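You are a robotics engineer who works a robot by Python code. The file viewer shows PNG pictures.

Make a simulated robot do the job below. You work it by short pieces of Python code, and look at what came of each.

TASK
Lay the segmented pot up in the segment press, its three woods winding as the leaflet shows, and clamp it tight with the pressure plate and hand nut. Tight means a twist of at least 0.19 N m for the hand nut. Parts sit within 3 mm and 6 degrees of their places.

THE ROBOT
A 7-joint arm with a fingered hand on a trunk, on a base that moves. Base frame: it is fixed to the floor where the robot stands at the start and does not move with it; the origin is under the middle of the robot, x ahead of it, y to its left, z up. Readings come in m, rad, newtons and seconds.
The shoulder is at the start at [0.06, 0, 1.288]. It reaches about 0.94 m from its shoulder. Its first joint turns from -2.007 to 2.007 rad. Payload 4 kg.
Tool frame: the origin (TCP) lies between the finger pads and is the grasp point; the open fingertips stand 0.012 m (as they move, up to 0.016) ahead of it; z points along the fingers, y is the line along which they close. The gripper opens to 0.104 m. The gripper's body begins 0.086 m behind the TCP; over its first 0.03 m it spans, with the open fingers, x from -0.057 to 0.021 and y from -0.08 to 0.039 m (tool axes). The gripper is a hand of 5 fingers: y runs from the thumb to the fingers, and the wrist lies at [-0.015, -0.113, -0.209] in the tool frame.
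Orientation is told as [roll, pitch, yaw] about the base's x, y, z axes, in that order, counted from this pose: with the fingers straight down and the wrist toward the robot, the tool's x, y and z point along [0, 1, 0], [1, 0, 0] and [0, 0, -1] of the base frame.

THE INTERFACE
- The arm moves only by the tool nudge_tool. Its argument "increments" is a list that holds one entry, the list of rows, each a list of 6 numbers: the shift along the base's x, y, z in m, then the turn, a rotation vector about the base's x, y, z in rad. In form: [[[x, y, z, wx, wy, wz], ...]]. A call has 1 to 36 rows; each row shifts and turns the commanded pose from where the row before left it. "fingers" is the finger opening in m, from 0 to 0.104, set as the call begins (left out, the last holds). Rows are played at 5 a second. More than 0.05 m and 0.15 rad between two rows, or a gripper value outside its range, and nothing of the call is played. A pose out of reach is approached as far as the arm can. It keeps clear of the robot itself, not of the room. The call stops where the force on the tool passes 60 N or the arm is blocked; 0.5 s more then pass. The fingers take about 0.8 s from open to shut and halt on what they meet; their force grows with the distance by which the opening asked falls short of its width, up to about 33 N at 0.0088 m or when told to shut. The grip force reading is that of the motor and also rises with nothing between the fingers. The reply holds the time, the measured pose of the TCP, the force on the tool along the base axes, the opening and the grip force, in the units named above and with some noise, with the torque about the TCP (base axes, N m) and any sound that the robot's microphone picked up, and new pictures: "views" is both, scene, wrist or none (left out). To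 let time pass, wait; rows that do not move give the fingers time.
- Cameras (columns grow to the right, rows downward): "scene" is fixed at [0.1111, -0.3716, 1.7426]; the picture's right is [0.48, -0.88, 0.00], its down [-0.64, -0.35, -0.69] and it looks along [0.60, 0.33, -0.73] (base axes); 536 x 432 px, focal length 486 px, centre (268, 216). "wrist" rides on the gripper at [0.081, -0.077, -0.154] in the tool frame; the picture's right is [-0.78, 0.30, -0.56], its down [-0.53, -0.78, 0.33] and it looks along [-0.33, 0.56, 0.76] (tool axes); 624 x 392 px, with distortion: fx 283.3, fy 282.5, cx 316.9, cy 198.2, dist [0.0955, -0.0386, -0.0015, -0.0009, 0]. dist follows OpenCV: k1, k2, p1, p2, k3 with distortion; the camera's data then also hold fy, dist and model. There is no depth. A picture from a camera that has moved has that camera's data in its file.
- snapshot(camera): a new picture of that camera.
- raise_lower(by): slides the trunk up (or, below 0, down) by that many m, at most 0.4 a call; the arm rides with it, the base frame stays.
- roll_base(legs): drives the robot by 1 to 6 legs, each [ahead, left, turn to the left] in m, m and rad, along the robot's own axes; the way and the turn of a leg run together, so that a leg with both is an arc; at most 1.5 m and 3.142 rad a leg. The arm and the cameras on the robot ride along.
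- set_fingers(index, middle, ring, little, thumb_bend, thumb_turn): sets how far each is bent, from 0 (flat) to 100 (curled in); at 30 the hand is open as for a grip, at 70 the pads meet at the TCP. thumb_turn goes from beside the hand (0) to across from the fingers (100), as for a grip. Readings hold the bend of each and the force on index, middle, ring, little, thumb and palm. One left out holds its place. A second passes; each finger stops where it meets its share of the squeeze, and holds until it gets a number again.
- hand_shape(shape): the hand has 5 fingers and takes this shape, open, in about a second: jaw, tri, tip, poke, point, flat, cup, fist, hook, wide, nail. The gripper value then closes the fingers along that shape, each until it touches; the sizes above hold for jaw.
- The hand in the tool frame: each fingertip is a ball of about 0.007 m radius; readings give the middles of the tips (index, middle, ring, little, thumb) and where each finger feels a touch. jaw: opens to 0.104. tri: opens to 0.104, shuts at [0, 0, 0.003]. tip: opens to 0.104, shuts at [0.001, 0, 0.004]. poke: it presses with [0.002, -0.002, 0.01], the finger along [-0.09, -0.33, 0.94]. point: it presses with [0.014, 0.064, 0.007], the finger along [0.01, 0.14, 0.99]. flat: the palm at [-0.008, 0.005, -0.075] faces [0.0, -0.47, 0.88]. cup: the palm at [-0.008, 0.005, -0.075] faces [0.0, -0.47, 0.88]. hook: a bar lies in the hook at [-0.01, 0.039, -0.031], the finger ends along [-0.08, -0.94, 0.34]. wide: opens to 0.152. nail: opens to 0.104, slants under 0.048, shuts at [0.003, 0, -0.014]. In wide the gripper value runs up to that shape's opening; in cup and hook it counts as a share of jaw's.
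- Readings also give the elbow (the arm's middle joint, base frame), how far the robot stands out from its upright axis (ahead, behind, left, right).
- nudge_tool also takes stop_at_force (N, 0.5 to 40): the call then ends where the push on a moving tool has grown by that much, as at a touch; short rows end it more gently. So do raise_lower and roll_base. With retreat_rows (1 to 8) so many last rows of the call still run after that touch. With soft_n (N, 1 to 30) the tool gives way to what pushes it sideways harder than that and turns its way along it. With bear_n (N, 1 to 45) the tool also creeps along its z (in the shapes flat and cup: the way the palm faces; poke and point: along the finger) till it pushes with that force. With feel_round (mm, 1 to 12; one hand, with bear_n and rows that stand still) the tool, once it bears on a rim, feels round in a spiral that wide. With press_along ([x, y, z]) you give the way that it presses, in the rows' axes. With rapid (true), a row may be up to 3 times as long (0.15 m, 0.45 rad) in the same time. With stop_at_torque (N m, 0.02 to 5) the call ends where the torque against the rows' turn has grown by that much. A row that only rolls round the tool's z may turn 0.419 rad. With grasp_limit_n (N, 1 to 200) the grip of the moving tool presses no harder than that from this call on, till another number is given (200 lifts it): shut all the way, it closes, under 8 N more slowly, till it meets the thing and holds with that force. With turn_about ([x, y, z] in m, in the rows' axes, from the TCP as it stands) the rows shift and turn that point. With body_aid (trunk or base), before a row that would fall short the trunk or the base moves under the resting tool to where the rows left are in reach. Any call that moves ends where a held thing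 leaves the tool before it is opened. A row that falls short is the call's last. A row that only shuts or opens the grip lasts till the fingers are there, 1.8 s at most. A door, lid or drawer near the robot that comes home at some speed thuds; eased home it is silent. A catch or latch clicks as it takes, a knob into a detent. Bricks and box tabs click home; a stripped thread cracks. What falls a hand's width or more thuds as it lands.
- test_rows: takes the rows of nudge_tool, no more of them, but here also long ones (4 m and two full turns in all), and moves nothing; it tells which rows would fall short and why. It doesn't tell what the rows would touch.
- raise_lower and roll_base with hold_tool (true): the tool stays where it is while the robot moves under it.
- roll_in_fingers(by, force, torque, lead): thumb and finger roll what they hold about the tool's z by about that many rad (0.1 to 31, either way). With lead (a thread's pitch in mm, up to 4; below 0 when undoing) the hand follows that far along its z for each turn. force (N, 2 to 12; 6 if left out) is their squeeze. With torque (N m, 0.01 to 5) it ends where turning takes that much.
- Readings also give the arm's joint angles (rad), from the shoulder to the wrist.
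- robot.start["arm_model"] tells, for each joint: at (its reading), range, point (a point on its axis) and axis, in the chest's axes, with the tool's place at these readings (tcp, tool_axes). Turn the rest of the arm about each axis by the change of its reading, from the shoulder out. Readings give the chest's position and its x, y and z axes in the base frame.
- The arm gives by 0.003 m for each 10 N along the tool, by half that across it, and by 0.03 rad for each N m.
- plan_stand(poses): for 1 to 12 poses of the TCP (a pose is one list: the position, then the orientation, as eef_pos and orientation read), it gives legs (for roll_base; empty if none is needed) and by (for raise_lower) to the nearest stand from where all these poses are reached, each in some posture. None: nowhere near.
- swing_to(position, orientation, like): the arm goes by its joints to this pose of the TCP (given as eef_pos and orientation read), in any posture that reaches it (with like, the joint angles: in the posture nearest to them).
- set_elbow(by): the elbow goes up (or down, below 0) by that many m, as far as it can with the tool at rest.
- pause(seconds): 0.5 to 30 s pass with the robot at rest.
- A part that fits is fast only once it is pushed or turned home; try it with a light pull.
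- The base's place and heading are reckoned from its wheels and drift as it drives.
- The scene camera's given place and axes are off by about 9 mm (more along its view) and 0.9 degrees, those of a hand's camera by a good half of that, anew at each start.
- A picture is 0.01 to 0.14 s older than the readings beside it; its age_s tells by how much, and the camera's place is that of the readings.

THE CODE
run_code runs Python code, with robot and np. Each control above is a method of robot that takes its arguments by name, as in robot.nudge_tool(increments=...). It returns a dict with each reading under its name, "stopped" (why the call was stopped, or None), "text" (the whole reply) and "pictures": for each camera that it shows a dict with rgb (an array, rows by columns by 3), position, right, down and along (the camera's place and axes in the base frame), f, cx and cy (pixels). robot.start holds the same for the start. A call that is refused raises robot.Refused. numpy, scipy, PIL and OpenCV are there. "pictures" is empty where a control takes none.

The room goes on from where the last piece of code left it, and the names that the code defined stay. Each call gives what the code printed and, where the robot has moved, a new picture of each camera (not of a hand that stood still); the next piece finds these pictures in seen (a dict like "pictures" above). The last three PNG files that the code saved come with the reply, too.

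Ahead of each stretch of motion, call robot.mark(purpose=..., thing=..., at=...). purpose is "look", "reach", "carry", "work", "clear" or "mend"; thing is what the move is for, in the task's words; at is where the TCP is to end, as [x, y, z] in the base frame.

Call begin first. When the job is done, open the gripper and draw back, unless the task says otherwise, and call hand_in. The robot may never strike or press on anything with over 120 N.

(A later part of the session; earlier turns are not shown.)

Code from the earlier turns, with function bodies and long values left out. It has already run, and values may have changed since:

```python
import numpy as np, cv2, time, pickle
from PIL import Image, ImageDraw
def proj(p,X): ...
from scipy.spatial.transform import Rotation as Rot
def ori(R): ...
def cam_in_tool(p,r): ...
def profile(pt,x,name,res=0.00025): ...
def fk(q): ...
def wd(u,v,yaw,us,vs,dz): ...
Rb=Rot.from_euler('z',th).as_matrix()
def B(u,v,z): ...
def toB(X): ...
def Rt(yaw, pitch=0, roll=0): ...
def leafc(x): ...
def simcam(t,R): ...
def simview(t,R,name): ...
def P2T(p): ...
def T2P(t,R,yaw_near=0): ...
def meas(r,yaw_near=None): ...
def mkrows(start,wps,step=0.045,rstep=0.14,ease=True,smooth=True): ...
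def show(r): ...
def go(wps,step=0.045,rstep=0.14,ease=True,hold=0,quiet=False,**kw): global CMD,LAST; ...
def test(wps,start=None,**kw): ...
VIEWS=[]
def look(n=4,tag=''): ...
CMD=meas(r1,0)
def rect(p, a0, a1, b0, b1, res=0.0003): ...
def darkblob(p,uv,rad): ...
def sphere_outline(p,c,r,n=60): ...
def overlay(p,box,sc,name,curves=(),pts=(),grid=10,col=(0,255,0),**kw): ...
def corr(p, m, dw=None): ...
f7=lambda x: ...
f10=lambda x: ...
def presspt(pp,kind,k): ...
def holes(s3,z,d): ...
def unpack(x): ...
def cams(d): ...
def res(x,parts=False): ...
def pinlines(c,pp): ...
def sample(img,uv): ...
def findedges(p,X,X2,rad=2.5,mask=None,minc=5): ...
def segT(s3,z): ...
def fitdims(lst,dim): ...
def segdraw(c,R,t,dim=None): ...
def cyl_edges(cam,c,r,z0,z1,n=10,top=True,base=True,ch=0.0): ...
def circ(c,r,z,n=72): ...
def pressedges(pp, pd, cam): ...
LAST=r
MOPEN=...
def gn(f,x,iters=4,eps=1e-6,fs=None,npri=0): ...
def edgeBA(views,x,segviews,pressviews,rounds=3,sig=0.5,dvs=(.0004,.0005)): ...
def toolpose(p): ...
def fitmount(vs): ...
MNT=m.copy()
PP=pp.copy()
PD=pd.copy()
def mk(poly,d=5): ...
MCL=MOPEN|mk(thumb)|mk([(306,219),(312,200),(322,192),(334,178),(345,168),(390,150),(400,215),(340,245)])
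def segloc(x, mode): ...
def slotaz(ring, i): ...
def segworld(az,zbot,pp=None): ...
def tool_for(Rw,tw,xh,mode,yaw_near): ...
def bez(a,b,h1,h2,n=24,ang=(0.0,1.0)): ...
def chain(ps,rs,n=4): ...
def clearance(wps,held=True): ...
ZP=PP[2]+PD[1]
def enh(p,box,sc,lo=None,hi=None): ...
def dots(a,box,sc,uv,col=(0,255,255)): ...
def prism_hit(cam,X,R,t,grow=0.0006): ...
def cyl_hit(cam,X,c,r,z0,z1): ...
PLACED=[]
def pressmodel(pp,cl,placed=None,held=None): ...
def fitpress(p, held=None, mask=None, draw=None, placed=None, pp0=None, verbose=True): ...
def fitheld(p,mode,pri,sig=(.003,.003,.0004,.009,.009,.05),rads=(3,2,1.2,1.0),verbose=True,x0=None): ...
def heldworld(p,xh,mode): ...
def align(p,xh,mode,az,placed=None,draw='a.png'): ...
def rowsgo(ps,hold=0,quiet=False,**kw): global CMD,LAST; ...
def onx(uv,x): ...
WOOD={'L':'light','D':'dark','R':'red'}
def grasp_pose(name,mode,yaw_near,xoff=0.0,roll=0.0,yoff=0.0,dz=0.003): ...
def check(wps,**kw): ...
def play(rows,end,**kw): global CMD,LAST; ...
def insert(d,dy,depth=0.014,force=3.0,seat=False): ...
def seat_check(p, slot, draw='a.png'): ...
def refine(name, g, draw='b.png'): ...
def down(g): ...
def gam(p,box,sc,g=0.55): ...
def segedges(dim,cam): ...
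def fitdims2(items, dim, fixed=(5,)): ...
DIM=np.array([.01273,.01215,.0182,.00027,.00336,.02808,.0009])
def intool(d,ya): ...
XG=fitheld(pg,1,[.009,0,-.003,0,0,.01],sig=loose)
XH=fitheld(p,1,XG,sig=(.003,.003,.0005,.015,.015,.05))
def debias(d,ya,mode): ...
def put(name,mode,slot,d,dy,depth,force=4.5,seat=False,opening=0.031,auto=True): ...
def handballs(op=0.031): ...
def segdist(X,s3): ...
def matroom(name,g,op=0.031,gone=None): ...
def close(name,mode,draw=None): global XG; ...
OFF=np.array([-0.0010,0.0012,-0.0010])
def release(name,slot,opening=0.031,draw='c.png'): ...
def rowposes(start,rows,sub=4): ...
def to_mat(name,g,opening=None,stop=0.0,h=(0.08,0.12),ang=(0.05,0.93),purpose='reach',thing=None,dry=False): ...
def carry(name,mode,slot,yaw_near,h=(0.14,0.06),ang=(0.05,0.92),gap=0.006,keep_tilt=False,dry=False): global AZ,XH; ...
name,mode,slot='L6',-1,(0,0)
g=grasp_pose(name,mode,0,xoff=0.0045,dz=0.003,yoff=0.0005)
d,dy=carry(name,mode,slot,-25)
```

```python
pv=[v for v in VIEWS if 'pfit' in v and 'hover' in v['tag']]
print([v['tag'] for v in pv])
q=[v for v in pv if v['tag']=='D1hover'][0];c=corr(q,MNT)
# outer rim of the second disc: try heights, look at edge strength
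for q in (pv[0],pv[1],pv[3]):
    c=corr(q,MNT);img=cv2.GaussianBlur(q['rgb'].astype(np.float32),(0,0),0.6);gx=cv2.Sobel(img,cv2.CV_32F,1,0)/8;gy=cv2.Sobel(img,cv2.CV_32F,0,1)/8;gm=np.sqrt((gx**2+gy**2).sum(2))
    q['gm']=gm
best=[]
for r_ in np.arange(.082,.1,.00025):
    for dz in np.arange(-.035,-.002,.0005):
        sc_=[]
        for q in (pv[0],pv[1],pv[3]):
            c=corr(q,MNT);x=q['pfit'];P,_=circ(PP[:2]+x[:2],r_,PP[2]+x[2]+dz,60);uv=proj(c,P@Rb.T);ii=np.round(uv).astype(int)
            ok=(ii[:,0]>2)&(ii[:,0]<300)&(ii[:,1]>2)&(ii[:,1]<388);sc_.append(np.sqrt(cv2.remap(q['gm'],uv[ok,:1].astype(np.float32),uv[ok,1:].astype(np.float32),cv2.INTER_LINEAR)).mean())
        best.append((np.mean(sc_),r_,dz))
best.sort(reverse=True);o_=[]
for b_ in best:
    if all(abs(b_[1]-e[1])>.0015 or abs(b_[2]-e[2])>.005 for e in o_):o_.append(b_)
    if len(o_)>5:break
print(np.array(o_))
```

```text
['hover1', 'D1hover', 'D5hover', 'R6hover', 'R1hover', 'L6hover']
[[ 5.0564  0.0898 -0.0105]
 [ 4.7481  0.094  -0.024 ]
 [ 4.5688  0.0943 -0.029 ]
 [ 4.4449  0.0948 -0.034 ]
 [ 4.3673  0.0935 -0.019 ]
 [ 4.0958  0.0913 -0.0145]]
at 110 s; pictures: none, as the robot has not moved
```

```python
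RIMS=[(0.0898,-0.0105)];DISC=[0.0]
_pe=pressedges
def pressmodel(pp,cl,placed=None,held=None):
    placed=PLACED if placed is None else placed
    P,Q,I=pressedges(pp,PD,cl);P=[P];Q=[Q];I=[I];Wt=[np.ones(len(I[0]))]
    for j,(r_,dz) in enumerate(RIMS):
        p_,q_=circ(pp[:2],r_,pp[2]+dz);k=~cyl_hit(cl,p_,pp[:2],PD[5]+.002,pp[2]-.01,pp[2]);P.append(p_);Q.append(q_);I.append(np.full(len(p_),14+j));Wt.append(k*0.8)
    SW=[segworld(slotaz(*s_),pp[2]+HSEG*s_[0]-(DIM[2]-HSEG),pp) for s_ in placed];SW=[(Rb.T@R,Rb.T@t) for R,t in SW]
    for j,(R,t) in enumerate(SW):
        p_,q_,L=segedges(DIM,R.T@(cl-t));L=L*1.0
        if placed[j][0]<2:L[-32:]=0
        P.append(p_@R.T+t);Q.append(q_@R.T+t);I.append(np.full(len(p_),20+j));Wt.append(L*0.25)
    P,Q,I,Wt=np.vstack(P),np.vstack(Q),np.concatenate(I),np.concatenate(Wt)
    for j,(R,t) in enumerate(SW): Wt[prism_hit(cl,P,R,t,0.0002)&(I!=20+j)]=0
    for j,(R,t) in enumerate(SW): Wt[prism_hit(cl,P,R,t+[0,0,.004],0.001)&(I<13)]=0
    if held is not None: Wt[prism_hit(cl,P,Rb.T@held[0],Rb.T@held[1],0.002)]=0
    Wt[cyl_hit(cl,P,pp[:2],PD[4]+.001,pp[2],pp[2]+PD[2])&(I!=12)]=0
    for k in range(12):
        a=pp[3]+k*np.pi/6;Wt[cyl_hit(cl,P,pp[:2]+PD[0]*np.array([np.cos(a),np.sin(a)]),PD[3]+.001,pp[2],pp[2]+PD[1]-0.0005)&(I!=k)]=0
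    return P,Q,I,Wt
HSEG=0.018
order_=[(0,3),(0,1),(0,4),(0,5),(0,2)]
def refit_press(pv,pls):
    global PD,RIMS
    x=np.r_[PD[1:],RIMS[0],np.concatenate([v['pfit'] for v in pv])];c0=np.r_[PP[:2],PP[2]+0.05]
    mv=lambda P,x:((P-c0)@Rot.from_rotvec(x[3:]).as_matrix().T+c0+x[:3])@Rb.T
    def geo(x,cl):
        P,Q,I=pressedges(PP,np.r_[PD[0],x[:5]],cl);p_,q_=circ(PP[:2],x[5],PP[2]+x[6]);return np.vstack([P,p_]),np.vstack([Q,q_])
    for it in range(3):
        E=[]
        for j,(v,pl) in enumerate(zip(pv,pls)):
            xv=x[7+6*j:13+6*j];c=corr(v,MNT);cl=toB(c['position'])-xv[:3]
            _,_,I,Wt=pressmodel(PP,cl,pl);P,Q=geo(x,cl);Wt=Wt[:len(P)]
            hull=cv2.convexHull(v['hpts'].astype(np.float32))[:,0]
            uv,n,w=findedges(c,mv(P,xv),mv(Q,xv),1.2,MCL|mk(hull,7),minc=3);E.append((c,cl,uv,n,w*Wt))
        def f(x):
            o=[((proj(c,mv(geo(x,cl)[0],x[7+6*j:13+6*j]))-uv)*n).sum(1)*w/.35 for j,(c,cl,uv,n,w) in enumerate(E)]
            return np.concatenate(o+[(x[7:].reshape(-1,6)/[.003,.003,.002,.002,.002,.005]).ravel()])
        x,r_,cov=gn(f,x,1,fs=.8,npri=6*len(pv))
        PD=np.r_[PD[0],x[:5]];RIMS=[(x[5],x[6])]
    print(x[:7]*1000);print(x[7:].reshape(-1,6)*1000);print([np.median(np.abs(e[e!=0])).round(2)*.35 for e in np.split(r_[:-6*len(pv)],len(pv))])
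refit_press(pv,[order_[:i] for i in range(6)])
ZP=PP[2]+PD[1]
p=VIEWS[-1];d,dy=align(p,XH,mode,AZ)
for q in [v for v in VIEWS if v['tag'].endswith('ins') and v['tag']!='ins']:
    md=-1 if q['tag'][:2]=='R1' else 1;sl={'D5':(0,4),'R6':(0,5),'R1':(0,2)}[q['tag'][:2]]
    x2=fitheld(q,md,[{'D5':.0095,'R6':.0015,'R1':.0055}[q['tag'][:2]],-.001,{'D5':-.0056,'R6':-.0055,'R1':-.0025}[q['tag'][:2]],0,0,0],sig=(.003,.003,.0005,.012,.012,.05),verbose=False)
    d_,_=align(q,x2,md,slotaz(*sl),placed=order_[:order_.index(sl)],draw=None);print(q['tag'],intool(d_,q['cmd'][3]))
```

```text
[ 52.9151  97.5595   2.9877   4.9537  77.9247  89.8549 -10.8403]
[[-0.3209 -2.5668  0.5574  0.3402 -1.7488 -0.2553]
 [-0.9862 -0.551   0.7498  1.6323 -1.2742  0.5325]
 [ 0.2612 -1.7519 -0.0996  1.9471  1.37   -0.4007]
 [ 0.1826 -0.7465  0.4495  0.8393  1.2814 -0.4963]
 [-0.867  -0.9553  0.6277  0.1037  0.7253 -0.4128]
 [ 0.8613 -0.8009 -0.3616 -0.3427 -2.0691 -2.4317]]
[np.float64(0.154), np.float64(0.13999999999999999), np.float64(0.147), np.float64(0.1435), np.float64(0.154), np.float64(0.17149999999999999)]
press [ 0.8521 -0.7348 -0.1117] [-0.0717 -0.1395 -0.1317] sd [0.0797 0.0807 0.1749] n 348 med 0.31 in 0.70
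need du,dv,dz mm [-0.5946 -0.6789 -7.2303] dyaw -0.16 tilt [-0.3347 -1.1511]
press [ 0.1473 -1.1464  0.3078] [ 0.1944 -0.0117 -0.0222] sd [0.0352 0.028  0.1062] n 287 med 0.17 in 0.86
need du,dv,dz mm [-0.3624 -0.1072 11.746 ] dyaw -1.17 tilt [0.4737 0.3739]
D5ins [ 0.1368 -0.3523 11.746 ]
press [ 0.5021 -0.9387  0.5783] [0.0169 0.0543 0.0769] sd [0.0448 0.0344 0.1363] n 271 med 0.21 in 0.81
need du,dv,dz mm [-0.3985  0.2087 11.7273] dyaw 0.10 tilt [-0.0888  0.527 ]
R6ins [ 0.3724  0.2523 11.7273]
press [-0.3926 -1.1274  1.4751] [-0.0438 -0.0828  0.044 ] sd [0.0441 0.0837 0.1351] n 309 med 0.23 in 0.83
need du,dv,dz mm [-0.874  -0.2944 32.5325] dyaw 0.02 tilt [0.2474 0.1801]
R1ins [ 0.8907 -0.2391 32.5325]
at 110 s; pictures: a.png
```

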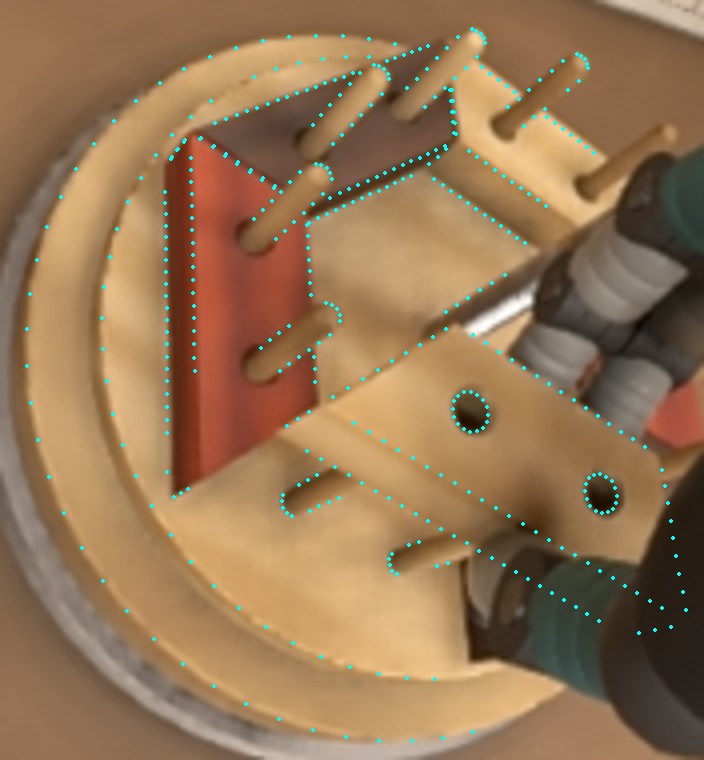

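```python
def debias(d,ya,mode):
    a=np.radians(ya);ex=np.array([-np.sin(a),np.cos(a),0]);ey=np.array([np.cos(a),np.sin(a),0])
    return d+(ex*0.0 if mode>0 else -ex*0.0005+ey*0.0005)
r=put(name,mode,slot,d,dy,0.033)
```

```text
t 113.7 stop: None | pose [  0.6259   0.674    0.9213 -23.2534   0.       0.0573] | F [1.0, 1.0, 0.4] T [0.03, 0.01, -0.02] | w 0.0214 gf 8.0 ff [3.1, 3.5, 0.0, 0.1, 7.4, 0.0] | q [-1.415, 1.141, -0.682, 1.236, -0.044, 0.812, 1.531]
    ['mean force: [-0.41, 0.13, 0.18]', 'touch: [[0.0089, 0.0107, 0.0031], [-0.0086, 0.0115, 0.0042], -, -, [0.0001, -0.0142, 0.0027]]', "joints allow a turn about the tool's z of: [1.222, -3.491]"]
held [ 5.9054 -0.9187 -3.1996] [ 0.2694 -0.0234  1.1882] sd [0.1823 0.2358 0.3963] n 81 med 0.19 in 0.83
press [ 0.2339 -0.8854  0.5533] [-0.0895 -0.0602  0.0126] sd [0.0706 0.0689 0.1367] n 329 med 0.34 in 0.65
need du,dv,dz mm [-0.521   0.8582 35.1548] dyaw 0.07 tilt [-0.4027 -0.1867]
   resid tool [ 0.5791 -0.8201 35.1548] F tool [-0.2112 -0.3747  0.18  ]
t 115.4 stop: None | pose [  0.6244   0.6718   0.9221 -23.2534   0.       0.0573] | F [0.1, 1.2, 0.2] T [0.0, 0.02, 0.0] | w 0.0305 gf 0.1 ff [0.1, 0.0, 0.1, 0.1, 0.1, 0.1] | q [-1.419, 1.14, -0.684, 1.243, -0.044, 0.808, 1.532]
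    ["joints allow a turn about the tool's z of: [1.222, -3.491]"]
at 115 s; pictures: scene, wrist, b.png, c.png
```

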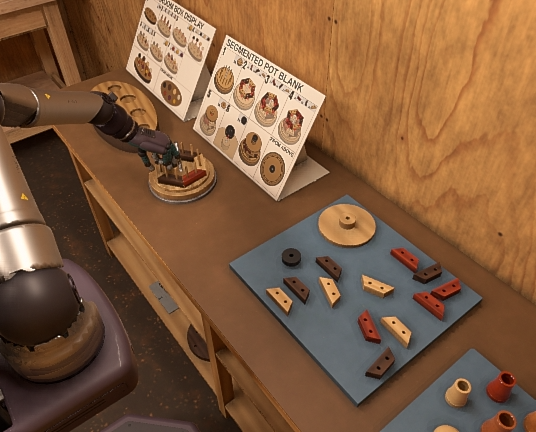

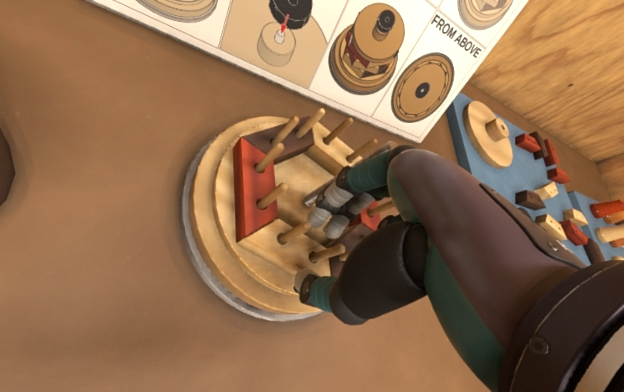

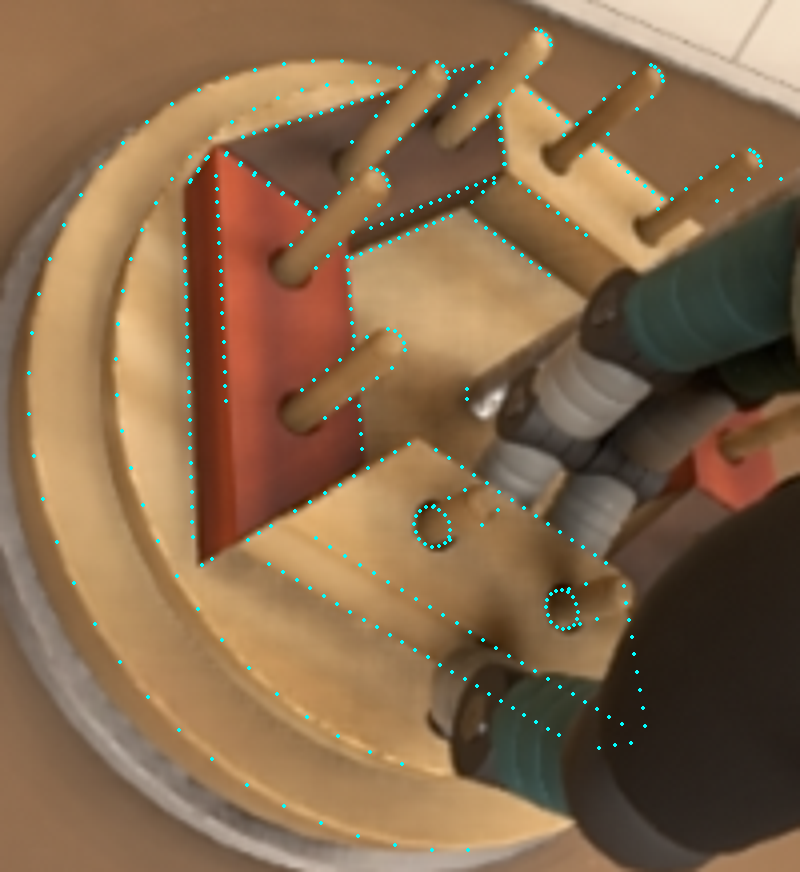

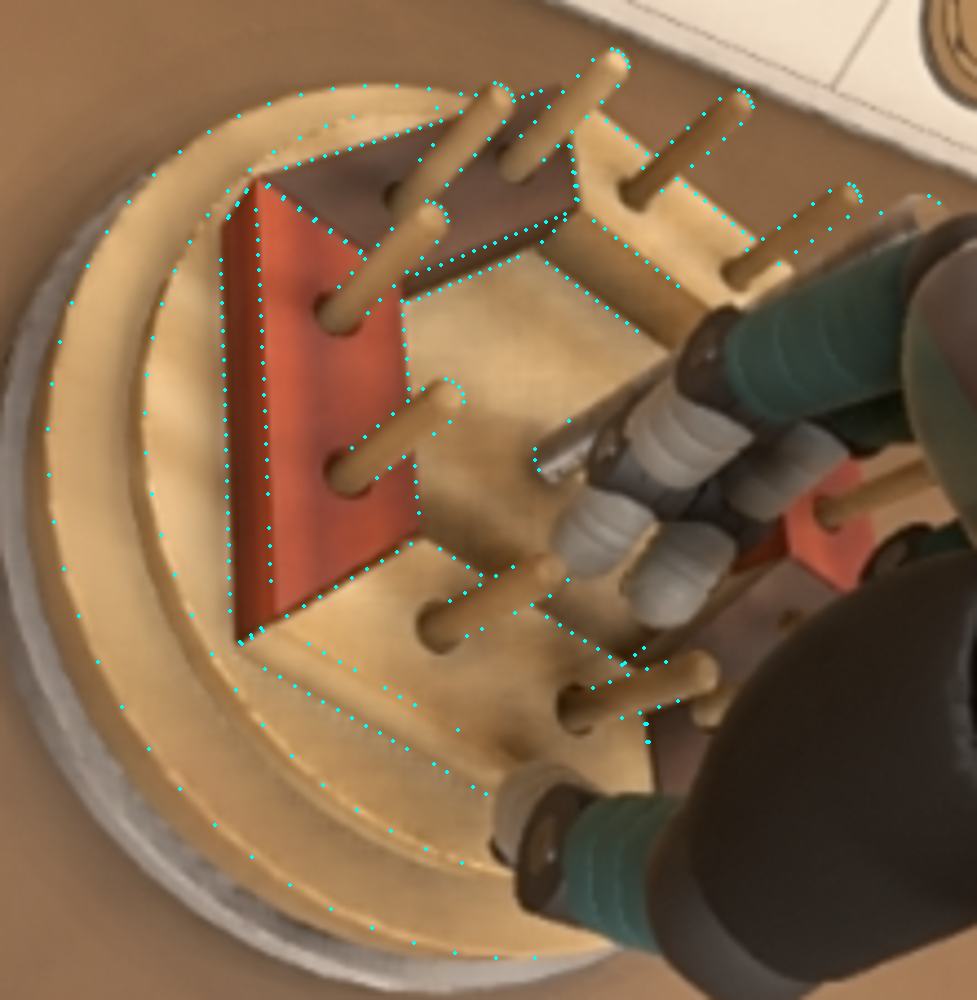

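```python
def cycle(name_,mode_,slot_,ya_pick,ya_put,xoff,depth,dz=0.0028,yoff=0.0,stop=0.0):
    global name,mode,slot,g,d,dy
    name,mode,slot=name_,mode_,slot_
    g=grasp_pose(name,mode,ya_pick,xoff=xoff,dz=dz,yoff=yoff);print('room',matroom(name,g))
    r=to_mat(name,g,stop=stop);assert not r['stopped']
    if stop:
        g=refine(name,g,None);r=down(g);assert not r['stopped']
    close(name,mode)
    d,dy=carry(name,mode,slot,ya_put)
    assert np.hypot(*d[:2])<0.004 and 0.002<-d[2]<0.011 and abs(dy)<4 and np.abs(XH[3:5]).max()<0.04
    if mode>0: depth=min(depth,0.0150+XH[2])
    return put(name,mode,slot,d,dy,depth)
r=cycle('L4',1,(1,3),23,5,0.002,0.0125)
```

```text
room {}
t 121.4 stop: None | pose [ 0.8172  0.0579  0.8835 22.9843 -0.1146  0.2865] | F [0.3, -0.4, 0.7] T [-0.02, 0.0, -0.05] | w 0.0305 gf 0.1 ff [0.0, 0.0, 0.0, 0.0, 0.0, 0.1] | q [0.799, 1.164, 0.67, 1.358, -0.188, 0.342, -0.86]
    ["joints allow a turn about the tool's z of: [2.967, -1.396]"]
t 122.6 stop: None | pose [ 0.8173  0.0578  0.8836 22.9843 -0.1146  0.2865] | F [-0.7, -0.2, -0.3] T [-0.04, 0.0, -0.03] | w 0.021 gf 8.0 ff [3.3, 4.6, 0.1, 0.0, 8.0, 0.0] | q [0.799, 1.164, 0.67, 1.358, -0.188, 0.342, -0.86]
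    ['mean force: [0.39, -0.16, 0.22]', 'touch: [[0.0085, 0.0121, 0.0041], [-0.008, 0.0103, 0.0043], -, -, [0.0011, -0.013, 0.0032]]', "joints allow a turn about the tool's z of: [2.967, -1.396]"]
expected [ 2.4817  0.0214 -0.9322] [-0.1143 -0.2866 -0.1041]
held [ 3.2398 -1.1753 -3.4084] [ 0.2404 -0.093   1.9552] sd [0.1491 0.183  0.32  ] n 87 med 0.12 in 0.92
t 127.7 stop: None | pose [0.7284 0.6596 0.9605 7.9728 0.2865 0.0573] | F [0.2, -0.3, -0.3] T [0.03, 0.0, 0.01] | w 0.0205 gf 8.1 ff [3.3, 4.5, 0.1, 0.0, 7.7, 0.0] | q [-1.108, 1.023, -0.518, 1.227, -0.012, 0.457, 0.794]
    ['touch: [[0.0087, 0.0122, 0.0035], [-0.0092, 0.0113, 0.0043], -, -, [0.0004, -0.0137, 0.0028]]', "joints allow a turn about the tool's z of: [1.222, -2.094]"]
held [ 3.0694 -1.8883 -3.6461] [0.3264 0.705  1.6758] sd [0.1365 0.1711 0.3014] n 87 med 0.13 in 0.94
press [ 0.3893 -0.9573 -1.0619] [0.1021 0.0003 0.124 ] sd [0.0316 0.0435 0.1452] n 341 med 0.32 in 0.70
need du,dv,dz mm [-0.1464 -0.1758 -5.9807] dyaw -0.50 tilt [-0.7143 -0.1111]
t 130.2 stop: None | pose [ 0.7288  0.6609  0.9439  7.0561 -0.0573  0.2292] | F [0.5, 1.0, 0.0] T [0.02, -0.02, 0.03] | w 0.0177 gf 8.2 ff [3.3, 4.4, 0.0, 0.0, 7.6, 0.0] | q [-1.108, 1.058, -0.52, 1.218, -0.003, 0.447, 0.817]
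    ['mean force: [0.36, 0.7, -0.42]', 'touch: [[0.0081, 0.0111, 0.0044], [-0.0091, 0.0105, 0.0046], -, -, [0.0002, -0.0136, 0.0029]]', "joints allow a turn about the tool's z of: [1.222, -2.094]"]
held [ 3.0095 -2.5273 -3.3598] [-0.4973  0.1806  1.3656] sd [0.1414 0.1732 0.3076] n 86 med 0.11 in 0.93
press [ 0.1433 -0.9072  1.1109] [0.0685 0.0691 0.1056] sd [0.0338 0.0462 0.1412] n 291 med 0.34 in 0.67
need du,dv,dz mm [ 0.4146 -0.1422 11.1931] dyaw 0.08 tilt [-0.453   0.4248]
   resid tool [-0.1927  0.3937 11.1931] F tool [ 0.7731  0.1483 -0.42  ]
t 131.9 stop: None | pose [ 0.7299  0.6613  0.9442  7.0561 -0.0573  0.2292] | F [-0.7, 0.0, 0.4] T [0.0, -0.01, 0.03] | w 0.0284 gf 0.0 ff [0.0, 0.0, 0.0, 0.0, 0.0, 0.1] | q [-1.107, 1.061, -0.52, 1.213, -0.002, 0.449, 0.817]
    ["joints allow a turn about the tool's z of: [1.222, -2.094]"]
at 132 s; pictures: scene, wrist, a.png, b.png, c.png
```

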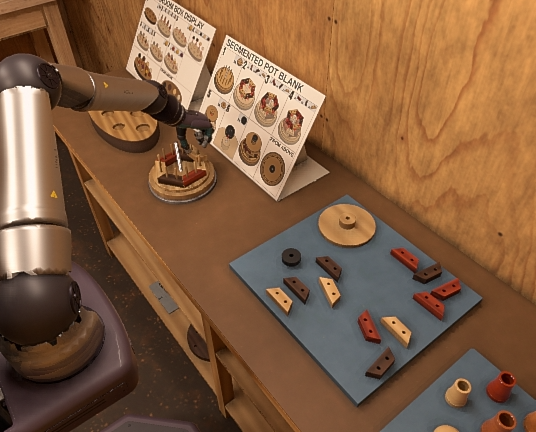

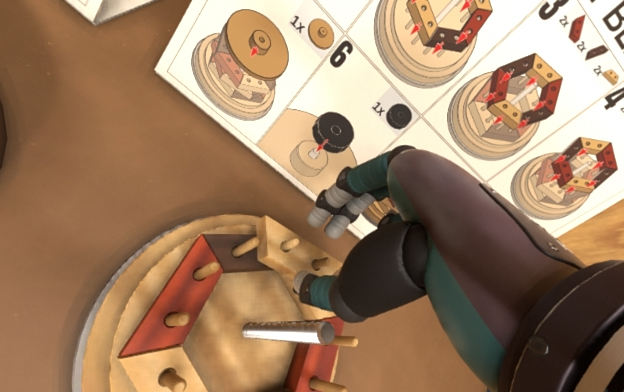

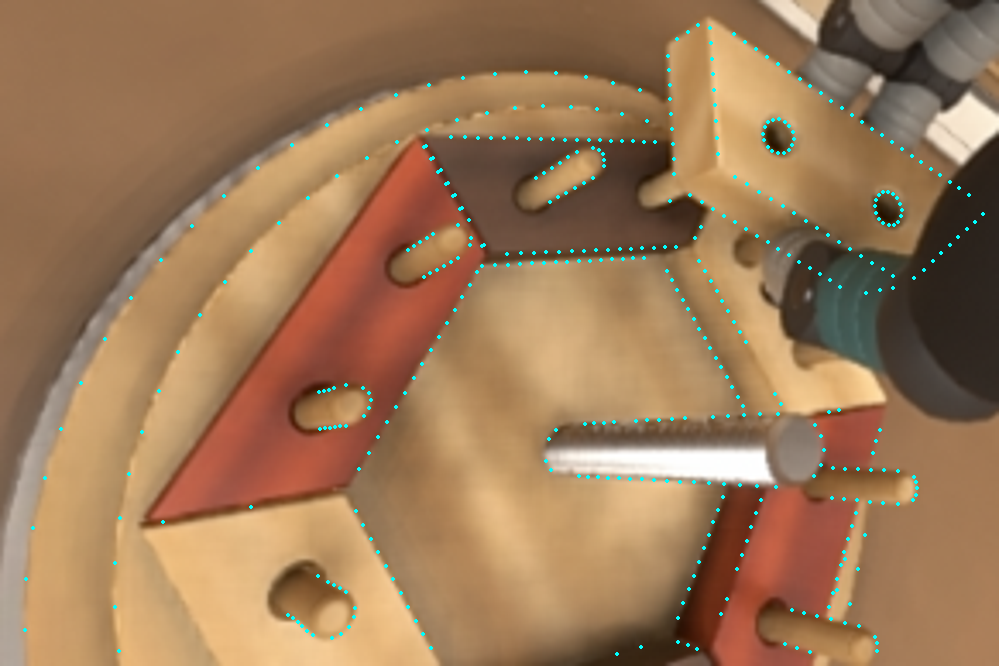

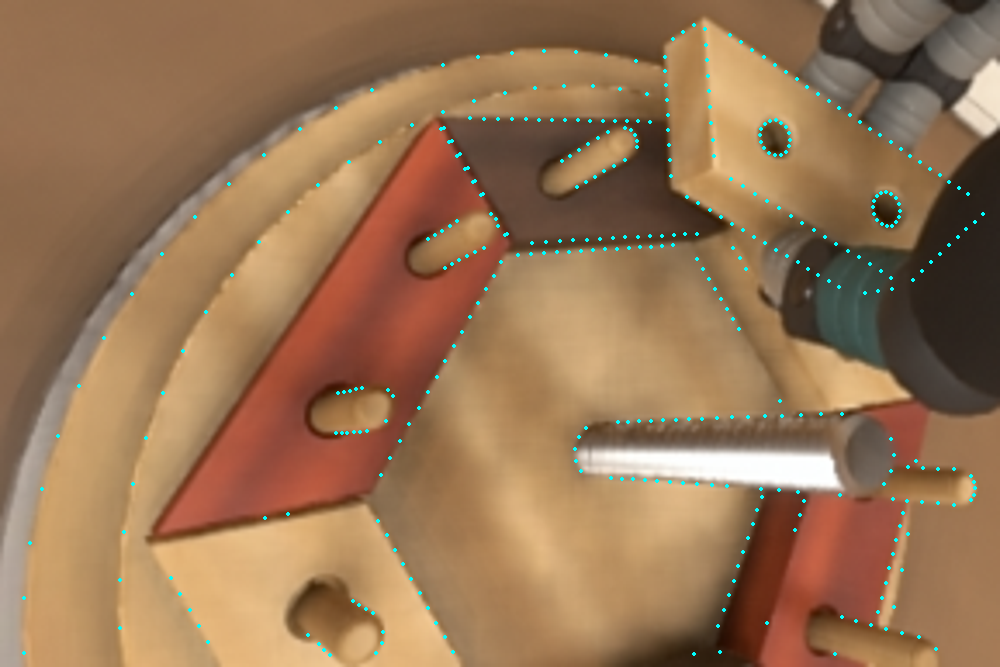

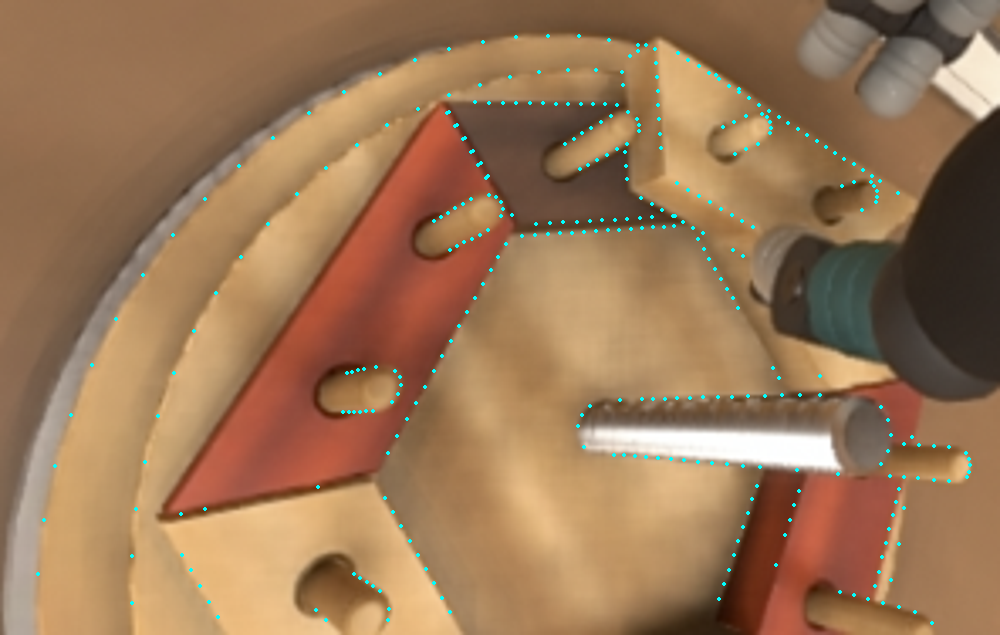

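```python
print(LAST['fingertips'])
pl=corr(VIEWS[-1],MNT)
Image.fromarray(rect(pl,0.15,0.40,0.02,0.19,0.0002)).save('leaf.png')
def release(name,slot,opening=0.033,draw='c.png'):
    a=np.radians(CMD[3]);ex=np.array([-np.sin(a),np.cos(a),0,0,0,0]);ey=np.array([np.cos(a),np.sin(a),0,0,0,0])
    e=CMD+(ey*0.0018 if mode>0 else -ex*0.0012-ey*0.0012)
    robot.mark(purpose='clear',thing='%s segment, ring %d'%(WOOD[name[0]],slot[0]+1),at=[float(x) for x in B(*e[:3])])
    r=rowsgo([(CMD+e)/2,e],fingers=opening);p=look(5,name+'rel');PLACED.append(slot);seat_check(p,slot,draw);return r
def put(name,mode,slot,d,dy,depth,force=4.5,seat=False,opening=0.033,auto=True):
    z0=meas(LAST)[2];r=insert(debias(d,CMD[3],mode),dy,depth,force,seat)
    p=look(5,name+'ins');xh2=fitheld(p,mode,XH,sig=(.003,.003,.0006,.015,.015,.05));d2,_=align(p,xh2,mode,AZ,draw=None)
    F=toB(r.get('mean force',r['contact_force']));print('   resid tool',intool(d2,CMD[3]),'F tool',intool(F,CMD[3])/1000)
    if r['stopped']: resync(p)
    if auto and d2[2]>0.008 and np.hypot(*d2[:2])<0.0017: return release(name,slot,opening)
    print('NOT RELEASED')
def resync(p):
    global CMD
    a=T2P(*toolpose(p),CMD[3]);CMD=CMD.copy();CMD[:3]=(a[:3]+meas(LAST)[:3]+[.0004,.0011,0])/2-OFF
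def cycle(name_,mode_,slot_,ya_pick,ya_put,xoff,depth,dz=0.0028,yoff=0.0,stop=0.0,opening=None):
    global name,mode,slot,g,d,dy
    name,mode,slot=name_,mode_,slot_
    g=grasp_pose(name,mode,ya_pick,xoff=xoff,dz=dz,yoff=yoff);print('room',matroom(name,g,0.033))
    r=to_mat(name,g,stop=stop,opening=opening);assert not r['stopped']
    if stop:
        g=refine(name,g,None);r=down(g);assert not r['stopped']
    close(name,mode)
    d,dy=carry(name,mode,slot,ya_put)
    assert np.hypot(*d[:2])<0.004 and 0.002<-d[2]<0.011 and abs(dy)<4 and np.abs(XH[3:5]).max()<0.04
    if mode>0: depth=min(depth,0.0150+XH[2])
    return put(name,mode,slot,d,dy,depth)
r=cycle('L3',-1,(1,0),-20,5,0.005,0.031,opening=0.0345)
```

```text
[[0.0085, 0.0225, 0.0051], [-0.0093, 0.0232, 0.0044], [-0.024, -0.0061, -0.0564], [-0.0373, -0.0064, -0.0621], [0.0, -0.0238, 0.0045]]
room {}
t 136.9 stop: None | pose [  0.7299   0.1084   0.8836 -19.6437   0.0573  -0.0573] | F [-0.5, -0.2, 0.2] T [-0.01, -0.02, -0.01] | w 0.0304 gf 0.1 ff [0.0, 0.1, 0.0, 0.0, 0.1, 0.0] | q [0.007, 0.838, -0.22, 1.888, -0.113, -0.213, 0.349]
    ["joints allow a turn about the tool's z of: [3.316, -3.665]"]
t 138.2 stop: None | pose [  0.73     0.1085   0.8836 -19.6437   0.0573  -0.0573] | F [-0.7, 0.9, 0.0] T [0.0, -0.06, -0.02] | w 0.021 gf 7.8 ff [4.7, 3.2, 0.0, 0.0, 7.9, 0.1] | q [0.005, 0.838, -0.22, 1.888, -0.113, -0.213, 0.349]
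    ['mean force: [0.13, 0.4, -0.05]', 'touch: [[0.0086, 0.0125, 0.0035], [-0.0089, 0.0131, 0.003], -, -, [-0.0008, -0.0127, 0.003]]', "joints allow a turn about the tool's z of: [3.316, -3.665]"]
expected [ 5.6245  0.4282 -0.9498] [ 0.0572  0.0574 -0.1491]
held [ 4.1561  0.3874 -3.9231] [ 1.2258 -0.9104 -2.5922] sd [0.2599 0.2974 0.5387] n 74 med 0.15 in 0.93
t 143.1 stop: None | pose [0.6251 0.648  0.9597 3.1027 0.0573 0.2292] | F [0.5, 0.1, -0.4] T [-0.01, -0.02, 0.01] | w 0.0208 gf 8.0 ff [4.3, 3.0, 0.0, 0.0, 7.3, 0.0] | q [-1.45, 0.948, -0.728, 1.541, 0.08, 0.412, 0.955]
    ['touch: [[0.0091, 0.0122, 0.0037], [-0.0095, 0.0132, 0.0034], -, -, [-0.0003, -0.0127, 0.0029]]', "joints allow a turn about the tool's z of: [1.92, -3.316]"]
held [ 4.4275  0.2338 -4.4098] [ 1.3747 -1.199  -2.307 ] sd [0.1856 0.2056 0.3685] n 75 med 0.12 in 0.89
press [ 0.7686 -2.4936  0.2409] [-0.0067 -0.086   0.0583] sd [0.0989 0.0531 0.1902] n 359 med 0.33 in 0.64
need du,dv,dz mm [-1.0451  0.8096 -5.2609] dyaw 0.34 tilt [ 1.0691 -1.2465]
t 146.5 stop: None | pose [0.6224 0.6483 0.9244 3.5611 0.1146 0.0573] | F [0.1, -2.2, 2.2] T [0.01, -0.01, -0.03] | w 0.021 gf 7.9 ff [4.7, 3.7, 0.0, 0.0, 7.2, 0.0] | q [-1.44, 1.021, -0.705, 1.536, 0.096, 0.353, 0.976]
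    ['mean force: [0.15, -2.11, 1.08]', 'touch: [[0.0088, 0.0122, 0.0042], [-0.0092, 0.0129, 0.0027], -, -, [-0.0005, -0.0113, 0.0033]]', "joints allow a turn about the tool's z of: [1.92, -3.316]"]
held [ 4.3378  0.6441 -4.4504] [ 1.064  -0.7007 -2.4029] sd [0.2049 0.2297 0.4152] n 71 med 0.19 in 0.77
press [ 0.6513 -2.0907  0.7402] [ 0.0017 -0.0624  0.0118] sd [0.0918 0.0466 0.1442] n 311 med 0.33 in 0.69
need du,dv,dz mm [-0.2666  0.0519 30.086 ] dyaw -0.24 tilt [ 0.5903 -1.0115]
   resid tool [ 0.0678 -0.263  30.086 ] F tool [-1.9304  0.8649  1.08  ]
t 148.2 stop: None | pose [0.621  0.6466 0.9249 3.5611 0.1146 0.0573] | F [-0.2, -0.1, 0.4] T [-0.03, 0.01, -0.01] | w 0.0313 gf 0.0 ff [0.0, 0.1, 0.0, 0.0, 0.0, 0.1] | q [-1.442, 1.016, -0.705, 1.545, 0.096, 0.349, 0.976]
    ["joints allow a turn about the tool's z of: [1.92, -3.316]"]
at 148 s; pictures: scene, wrist, leaf.png, a.png, c.png
```

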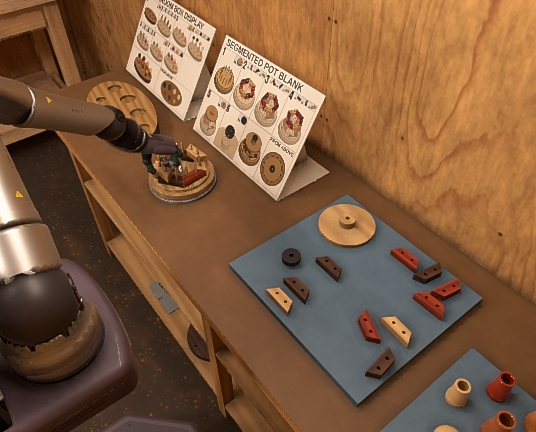

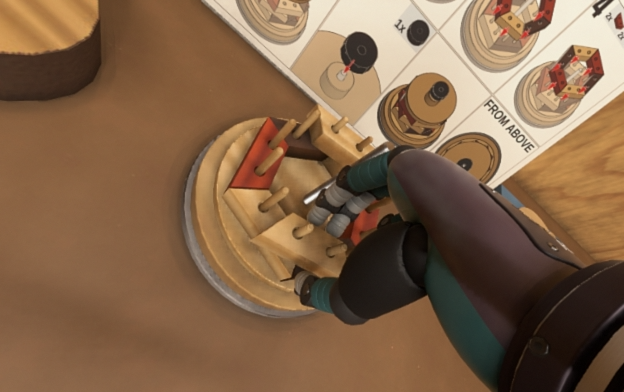

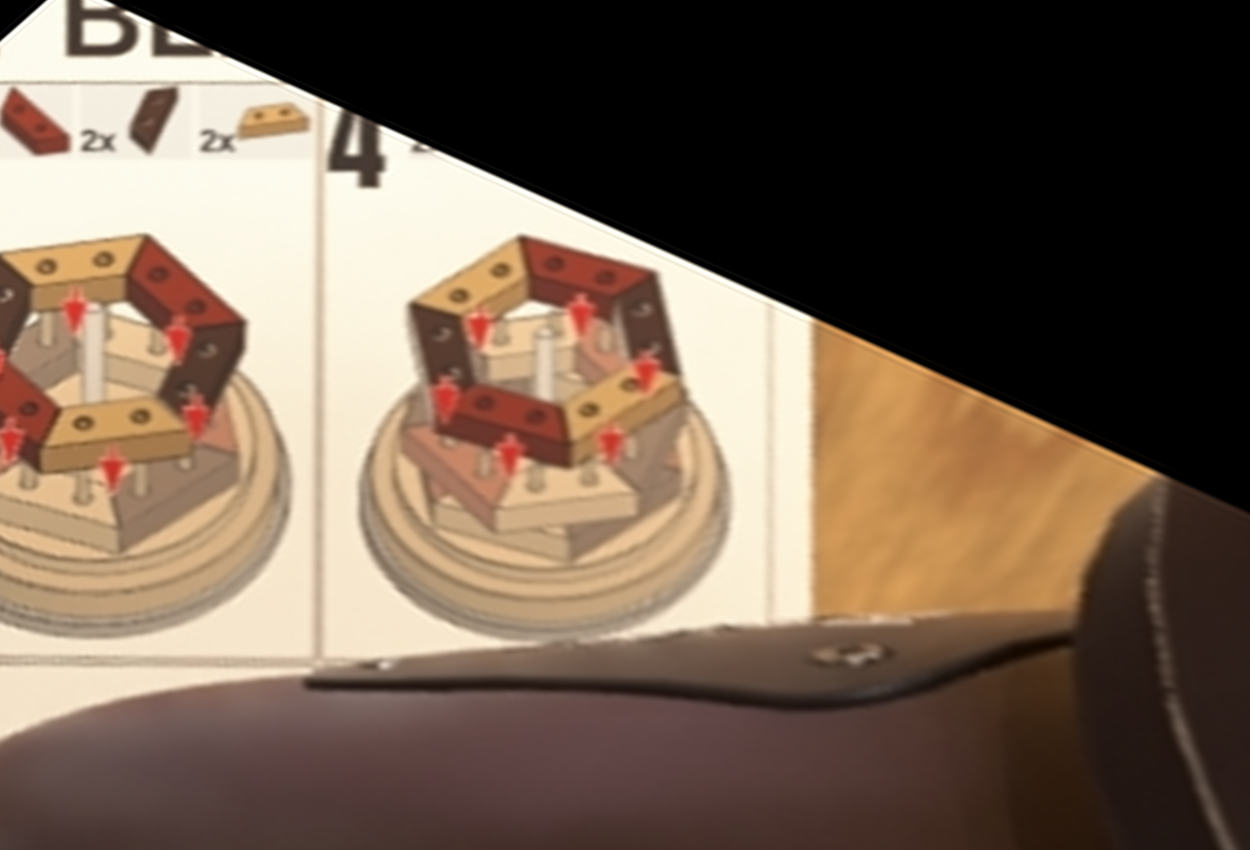

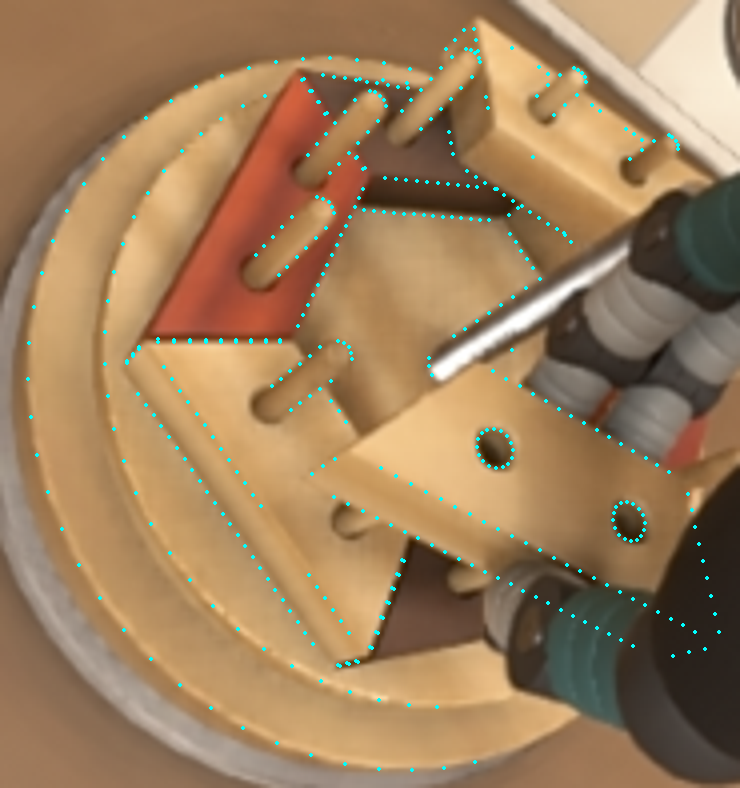

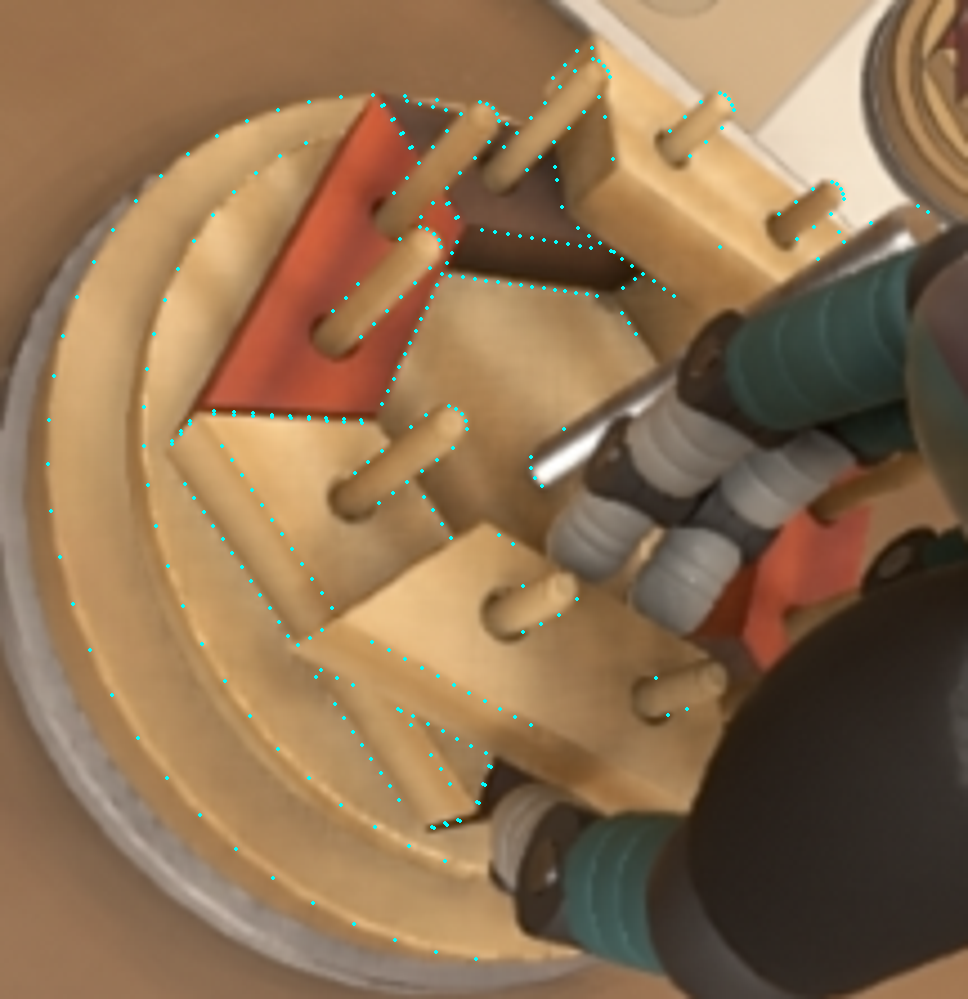

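```python
def heights(p,slots=None,mask=None,verbose=True):
    mask=(MOPEN|MCL) if mask is None else mask
    x=fitpress(p,mask=mask,verbose=False);c=corr(p,MNT);c0=np.r_[PP[:2],PP[2]+0.05];cl=toB(c['position'])-x[:3]
    mv=lambda P:((P-c0)@Rot.from_rotvec(x[3:]).as_matrix().T+c0+x[:3])@Rb.T
    P0,Q0,I,Wt=pressmodel(PP,cl);out={}
    for j,s_ in enumerate(PLACED):
        if slots and s_ not in slots:continue
        k=(I==20+j)&(Wt>0);P,Q=P0[k],Q0[k]
        if len(P)<10:continue
        top=P[:,2]>PP[2]+HSEG*(s_[0]+1)-0.002;P,Q=P[top],Q[top]
        if len(P)<10:continue
        y=np.zeros(3)
        for rad in(3,2,1.2):
            uv,n,w=findedges(c,mv(P+y),mv(Q+y),rad,mask,minc=3)
            y,r_,cov=gn(lambda y:np.r_[((proj(c,mv(P+y))-uv)*n).sum(1)*w/.35,y/[.0002,.0002,.004]],y,1,fs=rad,npri=3)
        if (w>0).sum()>8: out[s_]=(round(float(y[2]*1000),1),round(float(np.sqrt(cov[2,2])*1000),1),int((w>0).sum()))
    if verbose:print(p['tag'],out)
    return out
heights(VIEWS[-1]);sv=PLACED;PLACED=sv[:-1];heights([v for v in VIEWS if v['tag']=='L4rel'][0]);PLACED=sv[:-2];heights([v for v in VIEWS if v['tag']=='L6rel'][0]);PLACED=sv
```

```text
L3rel {(0, 4): (0.3, 0.3, 22), (0, 5): (-0.2, 0.3, 30), (0, 0): (0.5, 0.3, 34), (1, 3): (1.6, 0.2, 35), (1, 0): (1.3, 0.5, 16)}
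L4rel {(0, 4): (-0.6, 0.6, 31), (0, 5): (2.2, 0.5, 30), (0, 2): (0.9, 0.3, 18), (0, 0): (-0.3, 0.7, 14), (1, 3): (1.5, 0.4, 39)}
L6rel {(0, 3): (0.9, 0.2, 27), (0, 4): (-0.1, 0.3, 44), (0, 5): (0.3, 0.3, 42), (0, 0): (0.7, 0.4, 33)}
at 148 s; pictures: none, as the robot has not moved
```

```python
HSEG=0.0187;DIM[2]=0.0185
r=cycle('D2',-1,(1,1),0,65,0.005,0.031,dz=0.0025)
heights(VIEWS[-1])
```

```text
room {}
t 153.4 stop: None | pose [ 0.7766  0.1574  0.8822  0.5817 -0.1719  0.1719] | F [0.0, -0.1, 0.5] T [0.02, 0.03, -0.07] | w 0.0312 gf 0.0 ff [0.0, 0.1, 0.0, 0.1, 0.1, 0.1] | q [0.267, 0.888, 0.15, 1.733, -0.229, -0.106, 0.005]
    ["joints allow a turn about the tool's z of: [3.316, -3.142]"]
t 154.6 stop: None | pose [ 0.7767  0.1571  0.8824  0.5817 -0.1719  0.1719] | F [0.4, 0.3, 0.0] T [0.01, 0.03, -0.03] | w 0.021 gf 7.9 ff [3.5, 3.3, 0.0, 0.0, 6.6, 0.0] | q [0.267, 0.888, 0.152, 1.733, -0.229, -0.106, 0.005]
    ['mean force: [0.37, -0.32, 0.29]', 'touch: [[0.008, 0.0133, 0.0045], [-0.0085, 0.0134, 0.0043], -, -, [-0.0002, -0.0121, 0.0036]]', "joints allow a turn about the tool's z of: [3.316, -3.142]"]
expected [ 5.5945  0.5144 -1.3794] [-0.1723 -0.1715  0.2587]
held [ 5.3416  1.4021 -3.0902] [ 1.2465 -0.664  -0.0579] sd [0.1887 0.2391 0.4289] n 89 med 0.09 in 0.93
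t 158.4 stop: None | pose [ 0.6587  0.6078  0.9619 65.5551 -0.1146  0.0573] | F [0.4, -0.2, -0.2] T [0.04, 0.02, 0.04] | w 0.0223 gf 8.1 ff [3.3, 3.4, 0.0, 0.0, 6.6, 0.1] | q [-0.175, 0.897, 0.658, 1.581, -0.463, 0.257, -0.255]
    ['touch: [[0.0092, 0.0136, 0.0042], [-0.009, 0.0128, 0.0031], -, -, [-0.0002, -0.0111, 0.0032]]', "joints allow a turn about the tool's z of: [3.142, -2.094]"]
held [ 4.9292  1.149  -3.3267] [ 1.3246 -1.2102 -0.5884] sd [0.1699 0.1983 0.3537] n 85 med 0.13 in 0.95
press [-0.2181 -0.943   1.2516] [ 0.0482 -0.0108  0.1673] sd [0.0768 0.0858 0.185 ] n 388 med 0.23 in 0.77
need du,dv,dz mm [-1.1454  0.3519 -4.7591] dyaw -0.44 tilt [1.8496 0.4906]
t 161.8 stop: None | pose [ 0.6579  0.6083  0.9259 65.0394 -0.1146  0.1719] | F [0.2, -0.5, 1.2] T [-0.02, 0.01, -0.03] | w 0.023 gf 7.3 ff [4.1, 3.5, 0.1, 0.1, 7.0, 0.1] | q [-0.218, 0.953, 0.595, 1.58, -0.475, 0.182, -0.241]
    ['mean force: [0.69, -0.37, 0.39]', 'touch: [[0.0081, 0.0121, 0.0033], [-0.009, 0.0129, 0.0026], -, -, [-0.0009, -0.0125, 0.0027]]', "joints allow a turn about the tool's z of: [3.142, -2.094]"]
held [ 5.2705  0.6331 -4.1705] [ 1.5553 -2.1674  0.3872] sd [0.2225 0.2657 0.4716] n 79 med 0.36 in 0.68
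press [ 0.023  -1.2135  1.0603] [ 0.0626 -0.0165  0.0274] sd [0.0705 0.0715 0.143 ] n 349 med 0.20 in 0.84
need du,dv,dz mm [-0.1722  0.0109 29.4212] dyaw 0.93 tilt [2.4618 1.133 ]
   resid tool [ 0.1608 -0.0624 29.4212] F tool [-0.7352  0.2692  0.39  ]
t 163.5 stop: None | pose [ 0.6578  0.6057  0.9247 65.0394 -0.2292  0.1719] | F [0.0, 0.3, 0.1] T [0.02, -0.03, -0.01] | w 0.0335 gf 0.0 ff [0.0, 0.1, 0.1, 0.0, 0.1, 0.0] | q [-0.213, 0.953, 0.599, 1.581, -0.476, 0.183, -0.244]
    ["joints allow a turn about the tool's z of: [3.142, -2.094]"]
D2rel {(0, 1): (0.5, 0.4, 16), (0, 4): (-0.1, 0.2, 16), (0, 5): (-0.0, 0.2, 42), (0, 0): (-0.2, 0.3, 12), (1, 0): (-0.0, 0.2, 53), (1, 1): (0.4, 0.5, 14)}
at 163 s; pictures: scene, wrist, a.png, c.png
```

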